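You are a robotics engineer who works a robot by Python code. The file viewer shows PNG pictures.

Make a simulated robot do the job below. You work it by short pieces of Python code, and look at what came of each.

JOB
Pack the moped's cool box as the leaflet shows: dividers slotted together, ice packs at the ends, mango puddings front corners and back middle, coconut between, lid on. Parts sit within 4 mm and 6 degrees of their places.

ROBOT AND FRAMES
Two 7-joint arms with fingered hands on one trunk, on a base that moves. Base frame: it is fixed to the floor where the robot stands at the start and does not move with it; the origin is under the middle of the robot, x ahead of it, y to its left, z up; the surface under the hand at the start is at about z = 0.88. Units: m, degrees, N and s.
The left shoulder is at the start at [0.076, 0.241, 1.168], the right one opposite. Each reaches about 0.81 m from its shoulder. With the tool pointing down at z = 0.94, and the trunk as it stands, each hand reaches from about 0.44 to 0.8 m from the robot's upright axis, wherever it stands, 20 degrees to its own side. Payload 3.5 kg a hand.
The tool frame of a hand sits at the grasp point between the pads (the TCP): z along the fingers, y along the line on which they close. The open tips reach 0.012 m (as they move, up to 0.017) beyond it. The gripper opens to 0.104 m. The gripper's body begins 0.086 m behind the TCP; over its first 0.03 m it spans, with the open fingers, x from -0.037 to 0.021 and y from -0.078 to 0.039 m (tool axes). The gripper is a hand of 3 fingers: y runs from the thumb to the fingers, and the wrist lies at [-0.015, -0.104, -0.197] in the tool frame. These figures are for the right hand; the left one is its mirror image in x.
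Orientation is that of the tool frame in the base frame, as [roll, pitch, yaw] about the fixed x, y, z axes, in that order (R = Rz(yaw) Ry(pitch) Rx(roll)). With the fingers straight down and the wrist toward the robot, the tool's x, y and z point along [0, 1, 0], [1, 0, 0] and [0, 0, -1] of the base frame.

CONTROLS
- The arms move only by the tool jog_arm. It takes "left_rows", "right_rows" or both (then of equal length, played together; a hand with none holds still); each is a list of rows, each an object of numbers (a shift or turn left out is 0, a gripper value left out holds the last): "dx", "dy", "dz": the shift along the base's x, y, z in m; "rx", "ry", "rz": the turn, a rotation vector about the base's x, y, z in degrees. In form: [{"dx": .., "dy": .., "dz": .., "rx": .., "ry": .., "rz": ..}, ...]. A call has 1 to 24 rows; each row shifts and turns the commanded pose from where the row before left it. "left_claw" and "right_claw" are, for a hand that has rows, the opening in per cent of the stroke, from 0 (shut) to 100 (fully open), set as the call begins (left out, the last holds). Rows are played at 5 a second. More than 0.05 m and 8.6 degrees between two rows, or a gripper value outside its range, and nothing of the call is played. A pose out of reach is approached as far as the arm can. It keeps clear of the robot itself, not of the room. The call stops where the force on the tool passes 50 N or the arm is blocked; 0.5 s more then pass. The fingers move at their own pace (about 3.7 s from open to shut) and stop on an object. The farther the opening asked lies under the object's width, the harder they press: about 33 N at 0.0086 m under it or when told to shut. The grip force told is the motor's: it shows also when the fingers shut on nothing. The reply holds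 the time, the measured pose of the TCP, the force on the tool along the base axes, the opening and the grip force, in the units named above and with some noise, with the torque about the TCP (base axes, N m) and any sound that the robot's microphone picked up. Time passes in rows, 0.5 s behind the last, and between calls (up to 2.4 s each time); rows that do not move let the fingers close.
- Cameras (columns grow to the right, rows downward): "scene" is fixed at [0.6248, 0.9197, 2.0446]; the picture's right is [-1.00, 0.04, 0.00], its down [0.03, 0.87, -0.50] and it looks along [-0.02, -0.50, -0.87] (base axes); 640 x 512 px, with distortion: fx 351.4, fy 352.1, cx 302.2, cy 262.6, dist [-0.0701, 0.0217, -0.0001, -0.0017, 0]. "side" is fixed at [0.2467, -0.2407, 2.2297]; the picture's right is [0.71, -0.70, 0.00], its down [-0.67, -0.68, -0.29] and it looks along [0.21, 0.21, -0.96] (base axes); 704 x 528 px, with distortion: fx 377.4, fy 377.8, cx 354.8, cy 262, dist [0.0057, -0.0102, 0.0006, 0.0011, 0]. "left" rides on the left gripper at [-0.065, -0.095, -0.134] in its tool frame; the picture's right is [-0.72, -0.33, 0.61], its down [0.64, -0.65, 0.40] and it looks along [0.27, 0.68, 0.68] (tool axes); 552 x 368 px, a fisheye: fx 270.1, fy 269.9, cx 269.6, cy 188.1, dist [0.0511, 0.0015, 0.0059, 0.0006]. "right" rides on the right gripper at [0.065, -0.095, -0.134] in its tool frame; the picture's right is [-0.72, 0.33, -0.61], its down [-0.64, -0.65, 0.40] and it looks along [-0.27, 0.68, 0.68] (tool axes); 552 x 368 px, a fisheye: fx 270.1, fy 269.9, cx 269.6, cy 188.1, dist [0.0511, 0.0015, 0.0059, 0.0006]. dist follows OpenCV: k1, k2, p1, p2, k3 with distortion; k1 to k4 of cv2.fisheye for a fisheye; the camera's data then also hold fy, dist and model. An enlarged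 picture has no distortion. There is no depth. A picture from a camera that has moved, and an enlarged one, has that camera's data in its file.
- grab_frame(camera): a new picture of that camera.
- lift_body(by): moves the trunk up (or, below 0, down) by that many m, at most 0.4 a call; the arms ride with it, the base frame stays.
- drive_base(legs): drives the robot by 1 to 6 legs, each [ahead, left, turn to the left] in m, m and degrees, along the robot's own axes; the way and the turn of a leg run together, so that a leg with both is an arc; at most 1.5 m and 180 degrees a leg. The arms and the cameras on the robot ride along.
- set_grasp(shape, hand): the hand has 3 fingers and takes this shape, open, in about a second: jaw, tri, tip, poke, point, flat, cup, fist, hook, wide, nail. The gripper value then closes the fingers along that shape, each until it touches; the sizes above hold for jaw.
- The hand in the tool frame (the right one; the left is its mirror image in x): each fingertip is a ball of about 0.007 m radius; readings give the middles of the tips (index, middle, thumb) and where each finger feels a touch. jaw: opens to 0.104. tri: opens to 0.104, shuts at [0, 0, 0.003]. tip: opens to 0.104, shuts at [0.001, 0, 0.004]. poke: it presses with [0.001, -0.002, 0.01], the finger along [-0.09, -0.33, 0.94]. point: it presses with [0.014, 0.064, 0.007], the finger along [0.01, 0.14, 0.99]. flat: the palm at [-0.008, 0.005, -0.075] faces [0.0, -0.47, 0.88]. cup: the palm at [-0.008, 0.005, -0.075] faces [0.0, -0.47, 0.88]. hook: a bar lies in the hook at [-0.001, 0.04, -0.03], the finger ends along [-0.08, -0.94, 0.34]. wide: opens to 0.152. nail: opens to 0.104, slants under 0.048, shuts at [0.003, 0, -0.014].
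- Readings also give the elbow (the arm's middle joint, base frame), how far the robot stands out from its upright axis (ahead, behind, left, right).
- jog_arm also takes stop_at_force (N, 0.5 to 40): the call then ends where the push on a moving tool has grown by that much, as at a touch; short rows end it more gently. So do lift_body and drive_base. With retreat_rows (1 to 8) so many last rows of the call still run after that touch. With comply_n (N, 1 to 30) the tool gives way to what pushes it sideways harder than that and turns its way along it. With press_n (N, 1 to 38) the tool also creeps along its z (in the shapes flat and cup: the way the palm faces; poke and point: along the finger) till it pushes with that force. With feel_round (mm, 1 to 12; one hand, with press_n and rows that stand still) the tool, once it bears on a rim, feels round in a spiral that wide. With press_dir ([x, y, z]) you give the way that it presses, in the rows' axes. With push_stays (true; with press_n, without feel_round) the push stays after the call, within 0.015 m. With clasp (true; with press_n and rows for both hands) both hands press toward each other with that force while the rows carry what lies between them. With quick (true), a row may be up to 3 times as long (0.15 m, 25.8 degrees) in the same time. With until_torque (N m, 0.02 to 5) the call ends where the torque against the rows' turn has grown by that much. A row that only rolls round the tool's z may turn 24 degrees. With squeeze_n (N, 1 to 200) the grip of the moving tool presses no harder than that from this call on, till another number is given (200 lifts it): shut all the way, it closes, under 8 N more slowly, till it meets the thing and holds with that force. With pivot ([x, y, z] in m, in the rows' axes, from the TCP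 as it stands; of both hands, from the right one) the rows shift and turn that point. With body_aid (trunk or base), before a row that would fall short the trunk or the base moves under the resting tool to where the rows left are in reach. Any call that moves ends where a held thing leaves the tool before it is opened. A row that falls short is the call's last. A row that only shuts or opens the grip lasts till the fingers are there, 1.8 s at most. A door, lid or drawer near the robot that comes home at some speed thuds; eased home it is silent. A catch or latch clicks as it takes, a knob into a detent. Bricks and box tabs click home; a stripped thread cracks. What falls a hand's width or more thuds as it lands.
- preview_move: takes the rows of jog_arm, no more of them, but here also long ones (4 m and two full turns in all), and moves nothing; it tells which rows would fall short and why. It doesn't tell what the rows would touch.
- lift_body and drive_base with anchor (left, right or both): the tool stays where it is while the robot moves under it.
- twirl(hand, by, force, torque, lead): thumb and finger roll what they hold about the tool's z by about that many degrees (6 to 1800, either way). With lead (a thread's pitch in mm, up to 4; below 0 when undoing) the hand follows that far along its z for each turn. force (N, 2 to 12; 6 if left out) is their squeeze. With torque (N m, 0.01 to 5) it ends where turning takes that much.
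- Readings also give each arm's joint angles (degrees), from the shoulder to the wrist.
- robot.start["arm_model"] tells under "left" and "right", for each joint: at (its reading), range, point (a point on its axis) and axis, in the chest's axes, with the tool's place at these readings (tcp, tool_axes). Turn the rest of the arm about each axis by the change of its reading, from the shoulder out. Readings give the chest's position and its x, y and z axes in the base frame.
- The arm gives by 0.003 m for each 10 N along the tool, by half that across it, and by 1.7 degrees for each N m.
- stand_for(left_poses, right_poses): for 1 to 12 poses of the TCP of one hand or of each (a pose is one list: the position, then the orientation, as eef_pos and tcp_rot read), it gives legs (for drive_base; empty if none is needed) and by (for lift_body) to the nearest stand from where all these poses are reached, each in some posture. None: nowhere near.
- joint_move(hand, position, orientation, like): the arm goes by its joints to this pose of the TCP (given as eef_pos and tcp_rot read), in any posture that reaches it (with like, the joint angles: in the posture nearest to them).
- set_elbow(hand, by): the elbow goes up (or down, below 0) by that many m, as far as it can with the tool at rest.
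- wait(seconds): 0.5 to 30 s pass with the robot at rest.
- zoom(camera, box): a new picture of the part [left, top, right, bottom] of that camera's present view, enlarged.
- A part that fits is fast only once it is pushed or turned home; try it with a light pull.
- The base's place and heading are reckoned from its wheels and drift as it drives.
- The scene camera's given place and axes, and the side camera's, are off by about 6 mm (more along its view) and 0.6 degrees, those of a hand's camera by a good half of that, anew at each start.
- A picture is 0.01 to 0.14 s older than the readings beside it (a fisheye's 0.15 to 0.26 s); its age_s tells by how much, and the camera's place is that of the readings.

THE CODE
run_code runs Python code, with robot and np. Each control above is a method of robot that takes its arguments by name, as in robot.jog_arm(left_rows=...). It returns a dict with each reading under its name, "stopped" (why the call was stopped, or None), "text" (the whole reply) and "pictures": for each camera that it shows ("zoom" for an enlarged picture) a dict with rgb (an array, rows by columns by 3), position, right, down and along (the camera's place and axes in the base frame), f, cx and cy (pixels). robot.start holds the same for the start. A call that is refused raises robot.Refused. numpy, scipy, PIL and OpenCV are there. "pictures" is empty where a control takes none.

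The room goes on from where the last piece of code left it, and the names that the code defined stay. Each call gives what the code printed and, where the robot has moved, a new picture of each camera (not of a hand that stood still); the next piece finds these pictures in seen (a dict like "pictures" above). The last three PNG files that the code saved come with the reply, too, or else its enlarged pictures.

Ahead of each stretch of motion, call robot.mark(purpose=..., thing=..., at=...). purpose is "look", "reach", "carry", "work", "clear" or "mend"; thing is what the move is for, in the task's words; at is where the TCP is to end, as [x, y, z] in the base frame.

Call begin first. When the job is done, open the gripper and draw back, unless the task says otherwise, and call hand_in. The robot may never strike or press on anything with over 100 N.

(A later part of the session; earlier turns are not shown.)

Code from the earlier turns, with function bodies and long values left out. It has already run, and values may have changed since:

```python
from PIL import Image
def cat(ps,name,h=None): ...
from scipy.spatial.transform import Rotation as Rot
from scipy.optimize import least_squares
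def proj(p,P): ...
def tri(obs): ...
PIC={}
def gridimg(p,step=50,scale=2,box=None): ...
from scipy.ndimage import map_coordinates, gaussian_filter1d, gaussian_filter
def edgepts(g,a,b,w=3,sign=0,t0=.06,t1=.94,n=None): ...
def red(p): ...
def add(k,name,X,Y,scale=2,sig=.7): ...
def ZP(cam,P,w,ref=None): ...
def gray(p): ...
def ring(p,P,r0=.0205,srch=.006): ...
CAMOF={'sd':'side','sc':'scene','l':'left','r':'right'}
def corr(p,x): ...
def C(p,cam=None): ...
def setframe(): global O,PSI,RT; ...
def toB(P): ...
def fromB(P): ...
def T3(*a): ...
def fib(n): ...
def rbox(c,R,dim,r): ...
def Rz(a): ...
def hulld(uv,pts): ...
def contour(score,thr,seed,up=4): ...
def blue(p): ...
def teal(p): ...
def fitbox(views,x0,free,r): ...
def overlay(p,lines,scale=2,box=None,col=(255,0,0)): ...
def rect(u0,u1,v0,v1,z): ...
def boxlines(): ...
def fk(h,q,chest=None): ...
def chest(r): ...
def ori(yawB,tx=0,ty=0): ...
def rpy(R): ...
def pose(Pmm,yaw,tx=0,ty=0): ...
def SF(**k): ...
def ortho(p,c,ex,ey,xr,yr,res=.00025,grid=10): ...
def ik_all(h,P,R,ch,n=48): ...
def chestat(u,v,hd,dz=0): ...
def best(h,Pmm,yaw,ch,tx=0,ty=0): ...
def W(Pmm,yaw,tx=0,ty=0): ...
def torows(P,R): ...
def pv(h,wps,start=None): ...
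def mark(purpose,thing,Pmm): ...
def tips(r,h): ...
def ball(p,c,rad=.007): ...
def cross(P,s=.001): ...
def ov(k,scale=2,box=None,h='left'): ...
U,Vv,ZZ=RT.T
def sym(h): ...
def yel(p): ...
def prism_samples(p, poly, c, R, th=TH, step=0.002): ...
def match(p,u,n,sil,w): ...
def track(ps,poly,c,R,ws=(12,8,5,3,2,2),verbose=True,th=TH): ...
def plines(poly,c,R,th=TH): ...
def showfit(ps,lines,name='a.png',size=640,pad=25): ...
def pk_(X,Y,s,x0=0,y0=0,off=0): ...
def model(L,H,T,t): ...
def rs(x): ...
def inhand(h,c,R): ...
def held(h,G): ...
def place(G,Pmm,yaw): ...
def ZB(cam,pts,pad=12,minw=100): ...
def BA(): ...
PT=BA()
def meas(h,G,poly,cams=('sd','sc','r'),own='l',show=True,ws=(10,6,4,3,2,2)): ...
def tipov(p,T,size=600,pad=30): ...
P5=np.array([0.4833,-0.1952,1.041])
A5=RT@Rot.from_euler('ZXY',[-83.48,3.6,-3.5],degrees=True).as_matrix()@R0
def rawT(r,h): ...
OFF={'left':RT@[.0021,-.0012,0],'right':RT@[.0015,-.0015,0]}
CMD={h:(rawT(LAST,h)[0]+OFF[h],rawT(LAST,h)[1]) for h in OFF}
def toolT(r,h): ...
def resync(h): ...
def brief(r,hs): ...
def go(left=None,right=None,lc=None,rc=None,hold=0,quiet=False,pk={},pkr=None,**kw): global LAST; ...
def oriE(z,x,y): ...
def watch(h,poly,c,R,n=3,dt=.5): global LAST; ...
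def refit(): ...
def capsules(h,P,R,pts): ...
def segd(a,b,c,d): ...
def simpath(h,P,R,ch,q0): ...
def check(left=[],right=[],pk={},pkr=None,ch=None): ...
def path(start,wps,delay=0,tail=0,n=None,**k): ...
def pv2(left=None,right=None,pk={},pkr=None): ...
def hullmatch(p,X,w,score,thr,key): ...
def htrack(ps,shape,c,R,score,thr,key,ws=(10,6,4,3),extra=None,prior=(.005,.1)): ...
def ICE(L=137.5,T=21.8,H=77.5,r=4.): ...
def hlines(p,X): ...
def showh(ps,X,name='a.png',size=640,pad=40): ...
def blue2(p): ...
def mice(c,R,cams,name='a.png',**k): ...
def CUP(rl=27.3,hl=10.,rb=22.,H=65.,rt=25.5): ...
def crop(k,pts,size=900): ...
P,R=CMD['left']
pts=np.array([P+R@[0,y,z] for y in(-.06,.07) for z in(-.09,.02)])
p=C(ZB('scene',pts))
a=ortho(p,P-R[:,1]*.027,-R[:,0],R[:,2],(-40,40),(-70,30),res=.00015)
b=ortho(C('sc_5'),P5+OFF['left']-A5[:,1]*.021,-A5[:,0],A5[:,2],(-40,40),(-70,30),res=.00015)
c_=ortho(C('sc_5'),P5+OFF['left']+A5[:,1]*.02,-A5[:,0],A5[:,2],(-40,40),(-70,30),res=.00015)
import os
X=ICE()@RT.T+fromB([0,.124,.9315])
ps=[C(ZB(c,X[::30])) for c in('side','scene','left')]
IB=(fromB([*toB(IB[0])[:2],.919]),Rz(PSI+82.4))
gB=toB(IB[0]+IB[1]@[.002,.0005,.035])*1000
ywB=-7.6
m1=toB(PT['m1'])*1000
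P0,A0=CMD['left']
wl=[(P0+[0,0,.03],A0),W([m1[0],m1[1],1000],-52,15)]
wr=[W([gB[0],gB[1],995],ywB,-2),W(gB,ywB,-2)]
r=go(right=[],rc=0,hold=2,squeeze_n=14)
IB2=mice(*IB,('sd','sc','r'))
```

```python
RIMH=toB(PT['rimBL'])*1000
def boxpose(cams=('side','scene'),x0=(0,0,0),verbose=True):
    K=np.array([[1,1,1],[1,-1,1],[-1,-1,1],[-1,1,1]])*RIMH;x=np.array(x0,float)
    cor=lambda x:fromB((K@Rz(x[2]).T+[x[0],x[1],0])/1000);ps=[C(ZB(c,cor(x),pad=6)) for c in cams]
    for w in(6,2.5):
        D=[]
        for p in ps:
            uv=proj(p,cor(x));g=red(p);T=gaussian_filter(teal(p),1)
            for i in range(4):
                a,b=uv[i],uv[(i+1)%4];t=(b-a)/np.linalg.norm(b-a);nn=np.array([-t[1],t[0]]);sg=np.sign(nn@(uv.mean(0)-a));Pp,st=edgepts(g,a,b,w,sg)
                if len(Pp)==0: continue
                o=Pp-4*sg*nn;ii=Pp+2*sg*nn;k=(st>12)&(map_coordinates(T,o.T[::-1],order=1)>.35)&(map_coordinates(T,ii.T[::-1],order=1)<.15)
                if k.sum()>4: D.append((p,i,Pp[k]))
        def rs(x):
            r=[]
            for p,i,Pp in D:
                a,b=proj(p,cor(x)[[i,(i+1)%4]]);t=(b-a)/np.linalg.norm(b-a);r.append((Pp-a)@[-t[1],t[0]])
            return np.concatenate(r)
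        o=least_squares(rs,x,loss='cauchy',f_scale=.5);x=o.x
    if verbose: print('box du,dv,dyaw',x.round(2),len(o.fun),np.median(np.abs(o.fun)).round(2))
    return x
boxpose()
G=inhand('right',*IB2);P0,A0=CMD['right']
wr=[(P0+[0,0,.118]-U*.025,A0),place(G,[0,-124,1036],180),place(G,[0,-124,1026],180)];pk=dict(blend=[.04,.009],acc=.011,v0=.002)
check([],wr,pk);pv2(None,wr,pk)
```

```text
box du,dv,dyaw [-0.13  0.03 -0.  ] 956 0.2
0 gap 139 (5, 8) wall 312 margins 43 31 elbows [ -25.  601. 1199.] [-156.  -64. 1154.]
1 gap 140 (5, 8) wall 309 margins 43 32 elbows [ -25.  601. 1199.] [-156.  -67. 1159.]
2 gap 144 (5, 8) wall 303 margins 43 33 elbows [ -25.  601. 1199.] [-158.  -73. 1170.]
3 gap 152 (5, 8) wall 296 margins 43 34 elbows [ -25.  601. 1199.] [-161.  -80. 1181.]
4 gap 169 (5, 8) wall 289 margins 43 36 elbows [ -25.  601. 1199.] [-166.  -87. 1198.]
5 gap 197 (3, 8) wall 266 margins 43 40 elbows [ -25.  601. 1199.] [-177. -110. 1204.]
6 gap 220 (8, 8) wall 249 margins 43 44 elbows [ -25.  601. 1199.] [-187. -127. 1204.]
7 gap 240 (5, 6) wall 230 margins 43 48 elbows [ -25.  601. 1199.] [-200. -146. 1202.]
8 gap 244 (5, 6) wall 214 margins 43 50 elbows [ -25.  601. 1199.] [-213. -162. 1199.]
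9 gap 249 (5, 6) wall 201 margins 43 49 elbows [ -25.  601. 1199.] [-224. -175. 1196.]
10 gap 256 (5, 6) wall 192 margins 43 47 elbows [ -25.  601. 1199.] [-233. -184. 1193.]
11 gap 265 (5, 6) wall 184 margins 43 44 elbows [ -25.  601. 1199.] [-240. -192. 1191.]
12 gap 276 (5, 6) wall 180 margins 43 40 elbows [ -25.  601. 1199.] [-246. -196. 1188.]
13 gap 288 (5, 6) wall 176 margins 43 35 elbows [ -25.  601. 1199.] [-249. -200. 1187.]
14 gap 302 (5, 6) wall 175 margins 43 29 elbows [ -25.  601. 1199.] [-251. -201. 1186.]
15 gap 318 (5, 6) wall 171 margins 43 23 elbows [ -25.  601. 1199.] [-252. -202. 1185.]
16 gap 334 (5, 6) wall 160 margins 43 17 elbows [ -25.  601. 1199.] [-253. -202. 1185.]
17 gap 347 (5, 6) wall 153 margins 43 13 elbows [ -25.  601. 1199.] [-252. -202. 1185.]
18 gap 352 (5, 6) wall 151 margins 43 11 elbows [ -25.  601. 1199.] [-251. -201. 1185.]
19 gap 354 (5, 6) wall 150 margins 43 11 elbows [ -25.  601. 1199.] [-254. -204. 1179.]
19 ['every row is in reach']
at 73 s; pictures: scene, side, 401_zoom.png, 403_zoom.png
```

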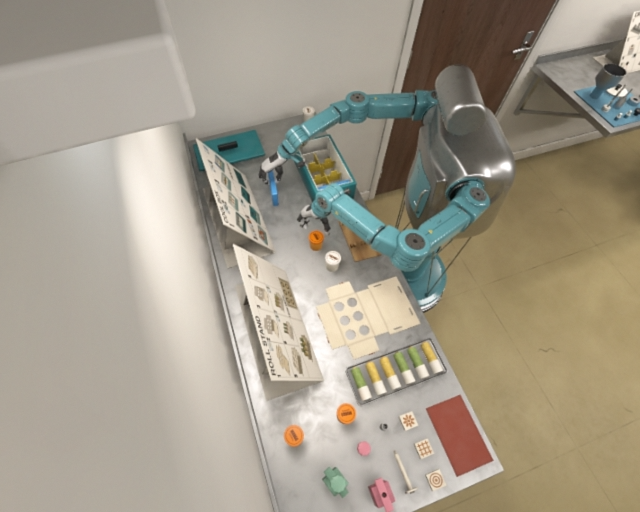

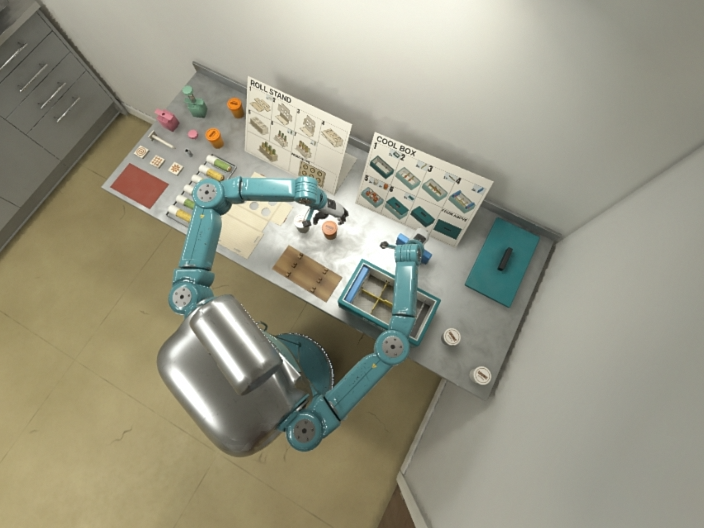

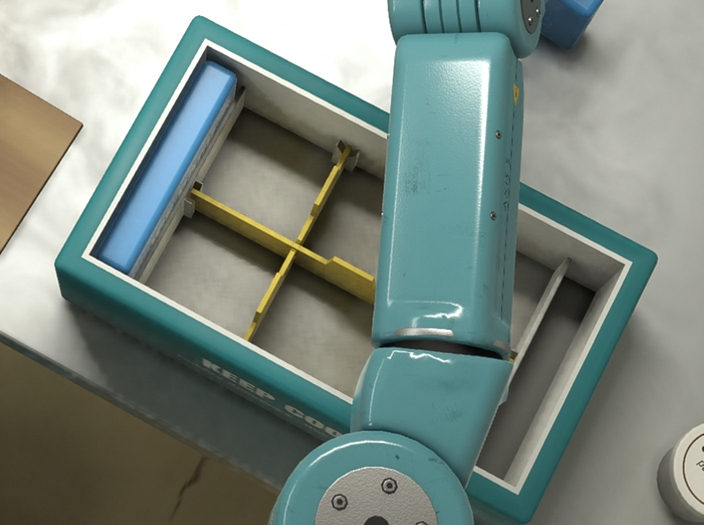

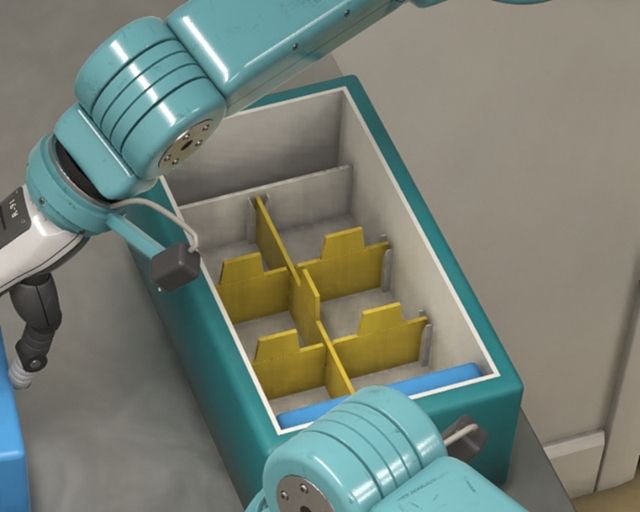

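```python
mark('carry','ice pack',[-2,-124,996])
r=go(right=wr,pk=pk)
cf,Rf=mice(*held('right',G),('sd','sc'),'b.png');cr,Rr=mice(cf,Rf,('r',))
```

```text
rows 19
right cmd [  -2.1 -123.6 1061.1] read-cmd [ 1.  -0.4  1.4] fk-cmd [ 0.9 -0.1  0.6] ang [90.3  0.1 -1.6] 0.16 F [-0.7  0.2 -2.3] T [0.01 0.02 0.01] w 0.0184 gf 13.7 
   q [98.1, 40.1, -67.4, 58.4, 117.5, -104.5, -78.7] elb [-256. -203. 1176.] tips [[5.0, 15.3, 4.8], [-11.0, 15.2, 4.2], [0.8, -16.6, 3.3]]
t 77.0 stopped: None {'right_touch': [[0.0065, 0.0112, 0.0042], [-0.0106, 0.0104, 0.004], [0.0006, -0.0121, 0.0022]]}
fit [(97, 0.46), (201, 0.25)] B [  -2.54 -126.36 1023.48] ZYX [-179.86    0.14   -0.58] []
fit [(187, 0.17)] B [  -1.69 -120.41 1026.46] ZYX [179.63  -0.56   0.01] []
at 77 s; pictures: scene, right, side, b.png, a.png
```

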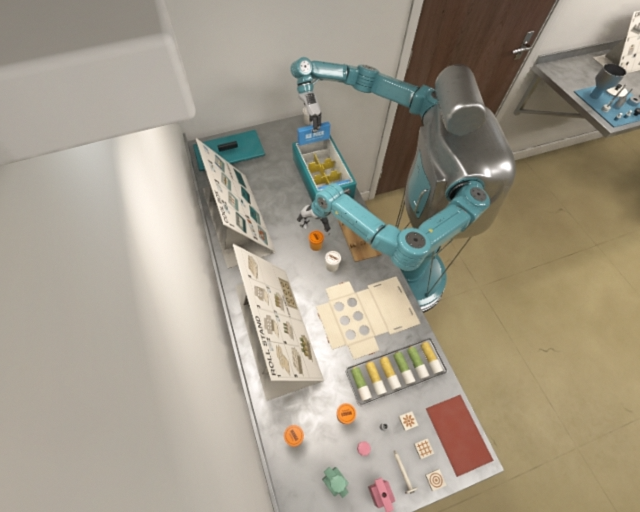

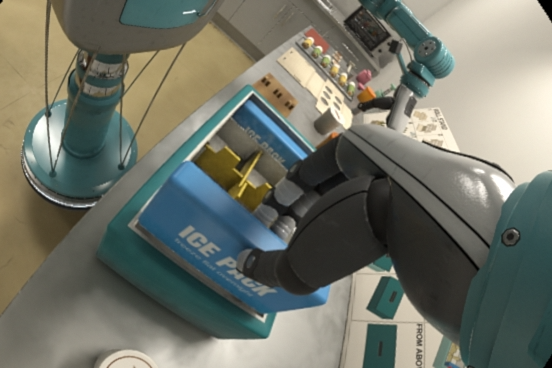

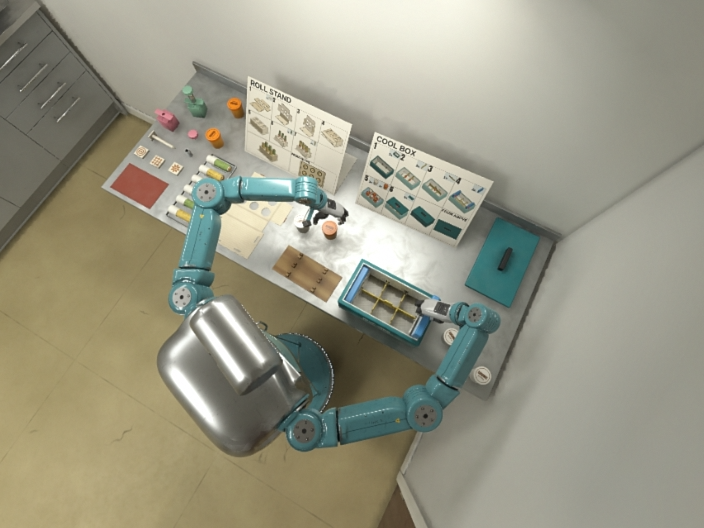

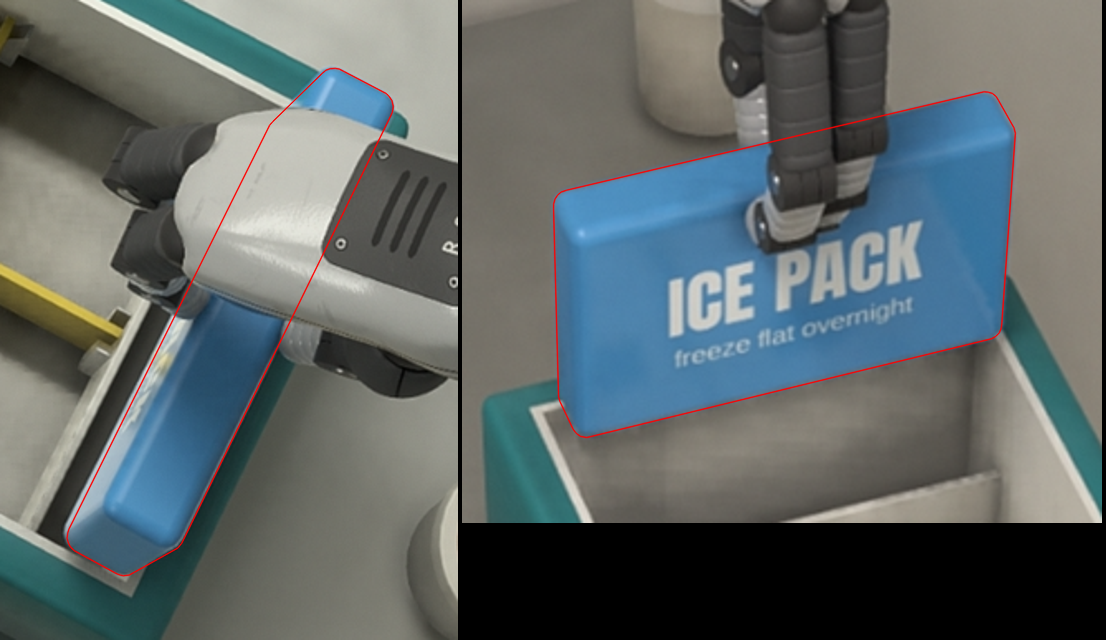

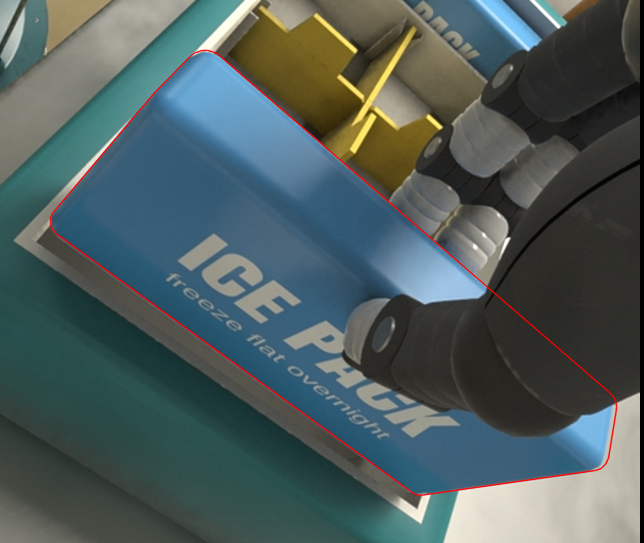

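```python
BOX=np.zeros(3)
def rimcor(x=None):
    x=BOX if x is None else x;K=np.array([[1,1,1],[1,-1,1],[-1,-1,1],[-1,1,1]])*RIMH;return fromB((K@Rz(x[2]).T+[x[0],x[1],0])/1000)
def reloc(cam,ws=(14,6,2.5),prior=(.003,.005),name=None):
    K=rimcor();dense=np.vstack([np.linspace(K[i],K[(i+1)%4],12) for i in range(4)])
    p0=C(ZB(cam,dense,pad=6));x=np.zeros(6);g=red(p0);T=gaussian_filter(teal(p0),1);H,Wd=g.shape
    for w in ws:
        p=corr(p0,x);D=[]
        for i in range(4):
            X=np.linspace(K[i],K[(i+1)%4],200)[3:-3];X=X[(X-p['position'])@p['along']>.02]
            if len(X)==0: continue
            uv=proj(p,X);k=(uv>2).all(1)&(uv<[Wd-3,H-3]).all(1)
            if k.sum()<6: continue
            X,uv=X[k][[0,-1]],uv[k][[0,-1]];a,b=uv;t=(b-a)/np.linalg.norm(b-a);nn=np.array([-t[1],t[0]]);sg=np.sign(nn@(proj(p,X.mean(0)*.95+K.mean(0)*.05)[0]-a));Pp,st=edgepts(g,a,b,w,sg,.01,.99)
            if len(Pp)==0: continue
            o=Pp-4*sg*nn;ii=Pp+1.5*sg*nn;k=(st>8)&(map_coordinates(T,o.T[::-1],order=1)>.35)&(map_coordinates(T,ii.T[::-1],order=1)<.2)
            if k.sum()>4: D.append((X,Pp[k]))
        def rs(x):
            r=[];p=corr(p0,x/1000)
            for X,Pp in D:
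                a,b=proj(p,X);t=(b-a)/np.linalg.norm(b-a);r.append((Pp-a)@[-t[1],t[0]])
            return np.concatenate(r+[x[:3]/1000/prior[0]*2,x[3:]/1000/prior[1]*2])
        o=least_squares(rs,x*1000,loss='soft_l1',f_scale=.7);x=o.x/1000
    p=corr(p0,x);print('reloc',cam,'shift B',((p['position']-p0['position'])@RT*1000).round(2),np.degrees(x[3:]).round(2),[len(d[1]) for d in D],np.median(np.abs(o.fun)).round(2))
    if name: Image.fromarray(overlay(p,[d[0] for d in D])).save(name)
    return x
xr=reloc('right',name='c.png')
X=ICE()@Rf.T+cf;ps=[C(ZB('side',X[::30])),C(ZB('scene',X[::30])),corr(C(ZB('right',X[::30])),xr)]
cr,Rr=htrack(ps[2:],ICE,cr,Rr,blue2,.12,'BL',ws=(16,10,6,4,3))
c,R=htrack(ps,ICE,cr,Rr,blue2,.06,'BL2',ws=(6,4,3));showh(ps,ICE()@R.T+c)
```

```text
reloc right shift B [-0.52 -6.11 -0.67] [0.18 0.29 0.1 ] [5, 164, 144, 8] 0.02
fit [(185, 0.14)] B [  -1.92 -125.63 1026.49] ZYX [179.58  -0.5   -0.33] []
fit [(108, 2.38), (202, 0.31), (188, 0.36)] B [  -1.98 -124.88 1025.03] ZYX [179.4   -0.54   0.08] []
at 77 s; pictures: c.png, a.png
```

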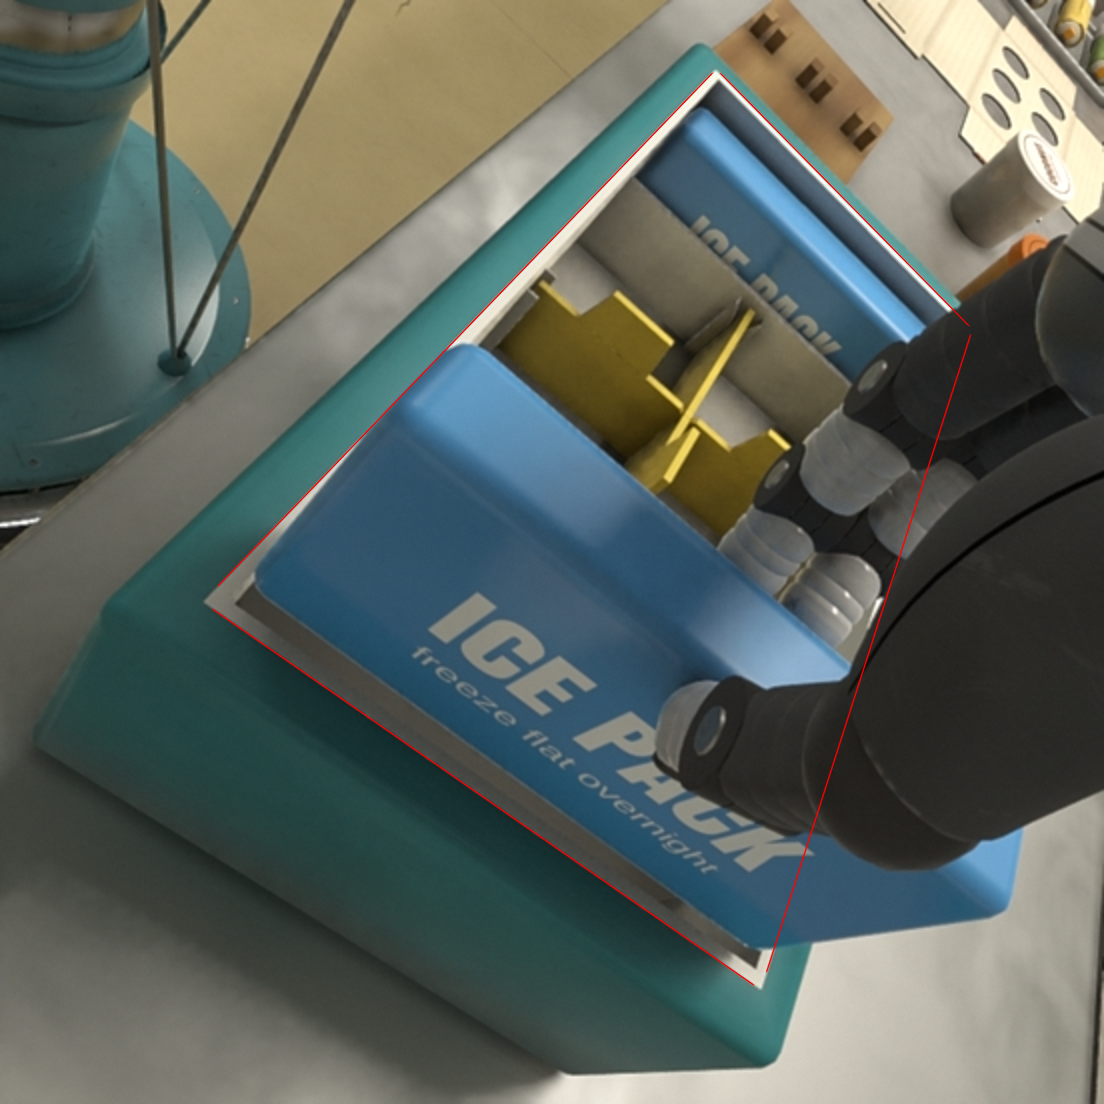

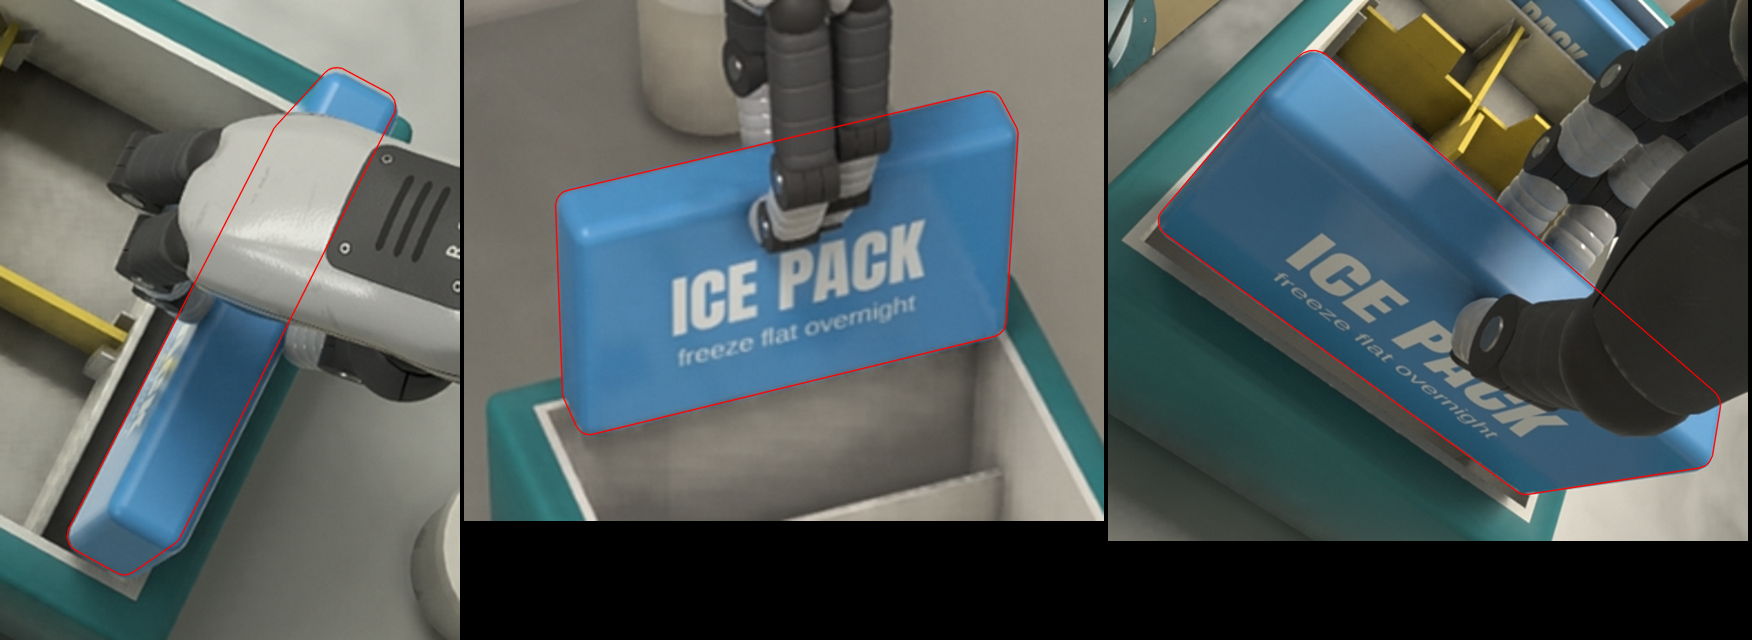

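```python
c=fromB([-.0022,-.1259,1.025]);R=RT@Rot.from_euler('ZYX',[179.8,-.2,-.35],degrees=True).as_matrix()
G=inhand('right',c,R)
r=go(right=[place(G,[0,-124,1021.5],180),place(G,[0,-124.1,960],180)],pk=dict(acc=.004,vmax=.008,blend=.002,vend=.002),stop_at_force=2.5)
c,R=held('right',G);X=ICE()@R.T+c;ps=[C(ZB(k,X[::30])) for k in('side','scene','right')];showh(ps,X)
```

```text
rows 10
right cmd [   0.  -121.6  996.1] read-cmd [ 1.  -1.6  1.7] fk-cmd [ 1.6 -0.3  1.3] ang [90.4 -0.1 -1.3] 0.24 F [ 1.  -0.5 -2.6] T [-0.02  0.01  0.  ] w 0.0177 gf 13.8 
   q [91.7, 41.8, -69.7, 61.6, 116.5, -97.7, -82.7] elb [-259. -211. 1143.] tips [[6.1, 14.8, 3.4], [-12.4, 15.2, 4.2], [0.8, -16.6, 3.3]]
t 80.1 stopped: None {'right_touch': [[0.0058, 0.011, 0.0027], [-0.0127, 0.0113, 0.0043], [0.0, -0.0122, 0.0032]]}
at 80 s; pictures: scene, right, side, a.png
```

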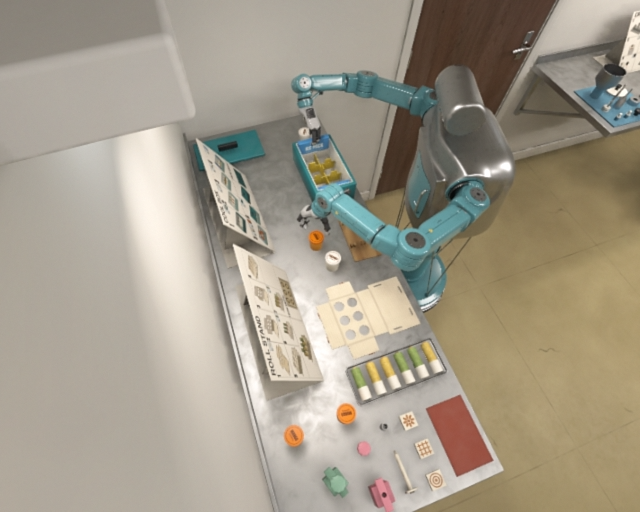

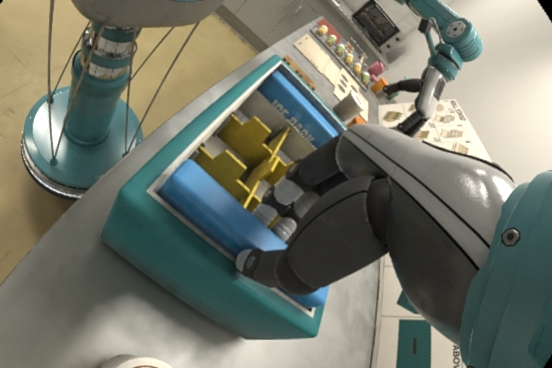

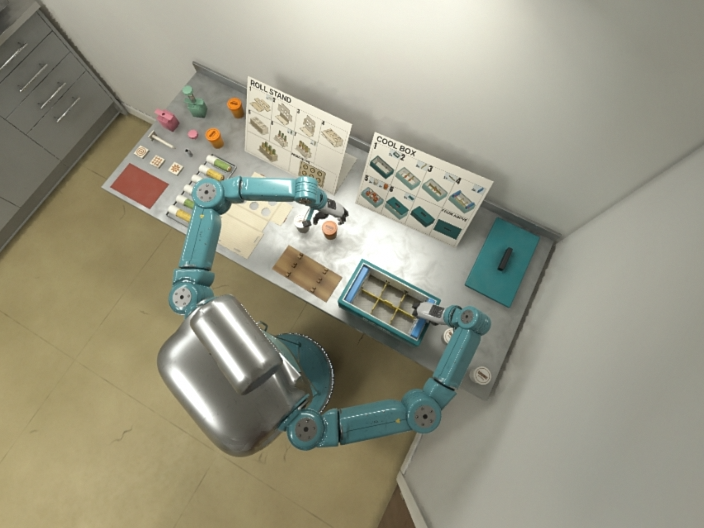

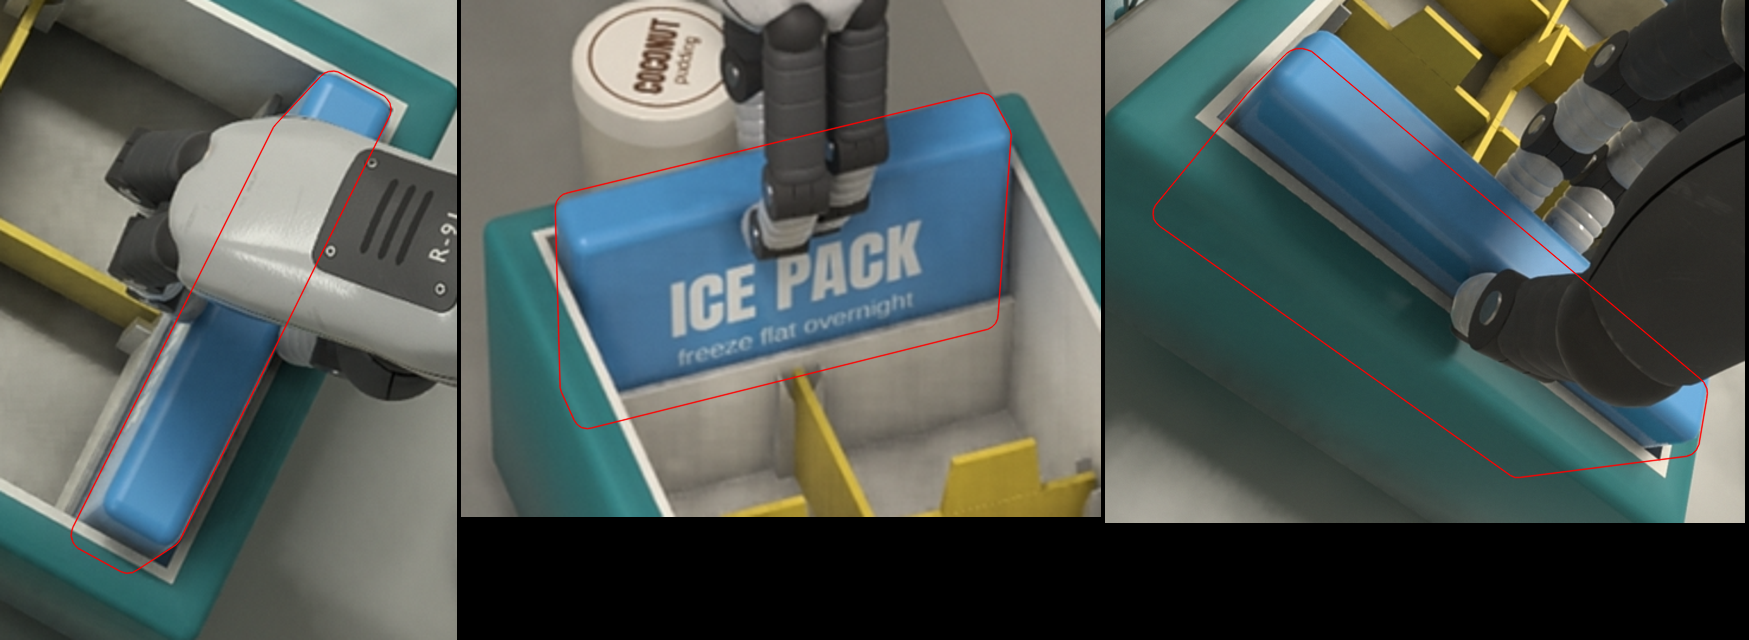

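```python
mark('clear','ice pack',[0,-122,996])
r=go(right=[],rc=30,hold=1)
mark('reach','mango pudding',[m1[0],m1[1],935])
r=robot.set_grasp(shape='tip',hand='left');LAST=r;brief(r,['left'])
X=ICE()@RT.T+fromB([0,-.124,.9315]);ps=[C(ZB(c,X[::30])) for c in('side','scene')];showh(ps,X)
P,R=CMD['left'];pts=np.array([P+R@[0,y,z] for y in(-.07,.07) for z in(-.09,.02)])
for s in('sc','sd','l','r'): PIC[s+'_8']=ZB(CAMOF[s],pts,minw=100 if s in('sc','sd') else 80)
cat([gridimg(PIC['sc_8'],scale=2.5,box=crop('sc_8',pts)),gridimg(PIC['sd_8'],scale=2,box=crop('sd_8',pts))],'b.png')
cat([gridimg(PIC['l_8'],scale=1.6),gridimg(PIC['r_8'],scale=1.6)],'c.png')
```

```text
rows 1
right cmd [   0.  -121.6  996.1] read-cmd [ 1.1 -1.5  2. ] fk-cmd [ 1.5 -0.2  1.4] ang [90.4 -0.2 -1.3] 0.2 F [ 0.3  0.1 -0.9] T [-0.02 -0.    0.  ] w 0.0307 gf 0.1 
   q [91.7, 41.8, -69.7, 61.6, 116.5, -97.7, -82.7] elb [-259. -211. 1143.] tips [[5.9, 22.4, 4.5], [-10.4, 22.7, 3.8], [0.0, -24.0, 3.1]]
t 81.3 stopped: None {}
left cmd [ 142.7  316.5 1000. ] read-cmd [ 0.3  1.1 -0.7] fk-cmd [ 0.3  2.8 -1.3] ang [-51.9   0.3  15.3] 0.44 F [ 0.1 -0.9  0.2] T [-0.02 -0.02 -0.01] w 0.0982 gf 0.1 
   q [109.3, 42.5, -95.8, 90.2, 92.7, -70.1, 12.5] elb [ -29.  603. 1210.] tips [[0.3, 58.7, 2.1], [9.2, -2.6, -45.8], [-0.3, -59.1, 1.9]]
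t 82.2 stopped: None {}
sc_8 [179, 134, 466, 381]
sd_8 [176, 192, 538, 339]
at 82 s; pictures: scene, right, left, side, a.png, b.png, c.png
```

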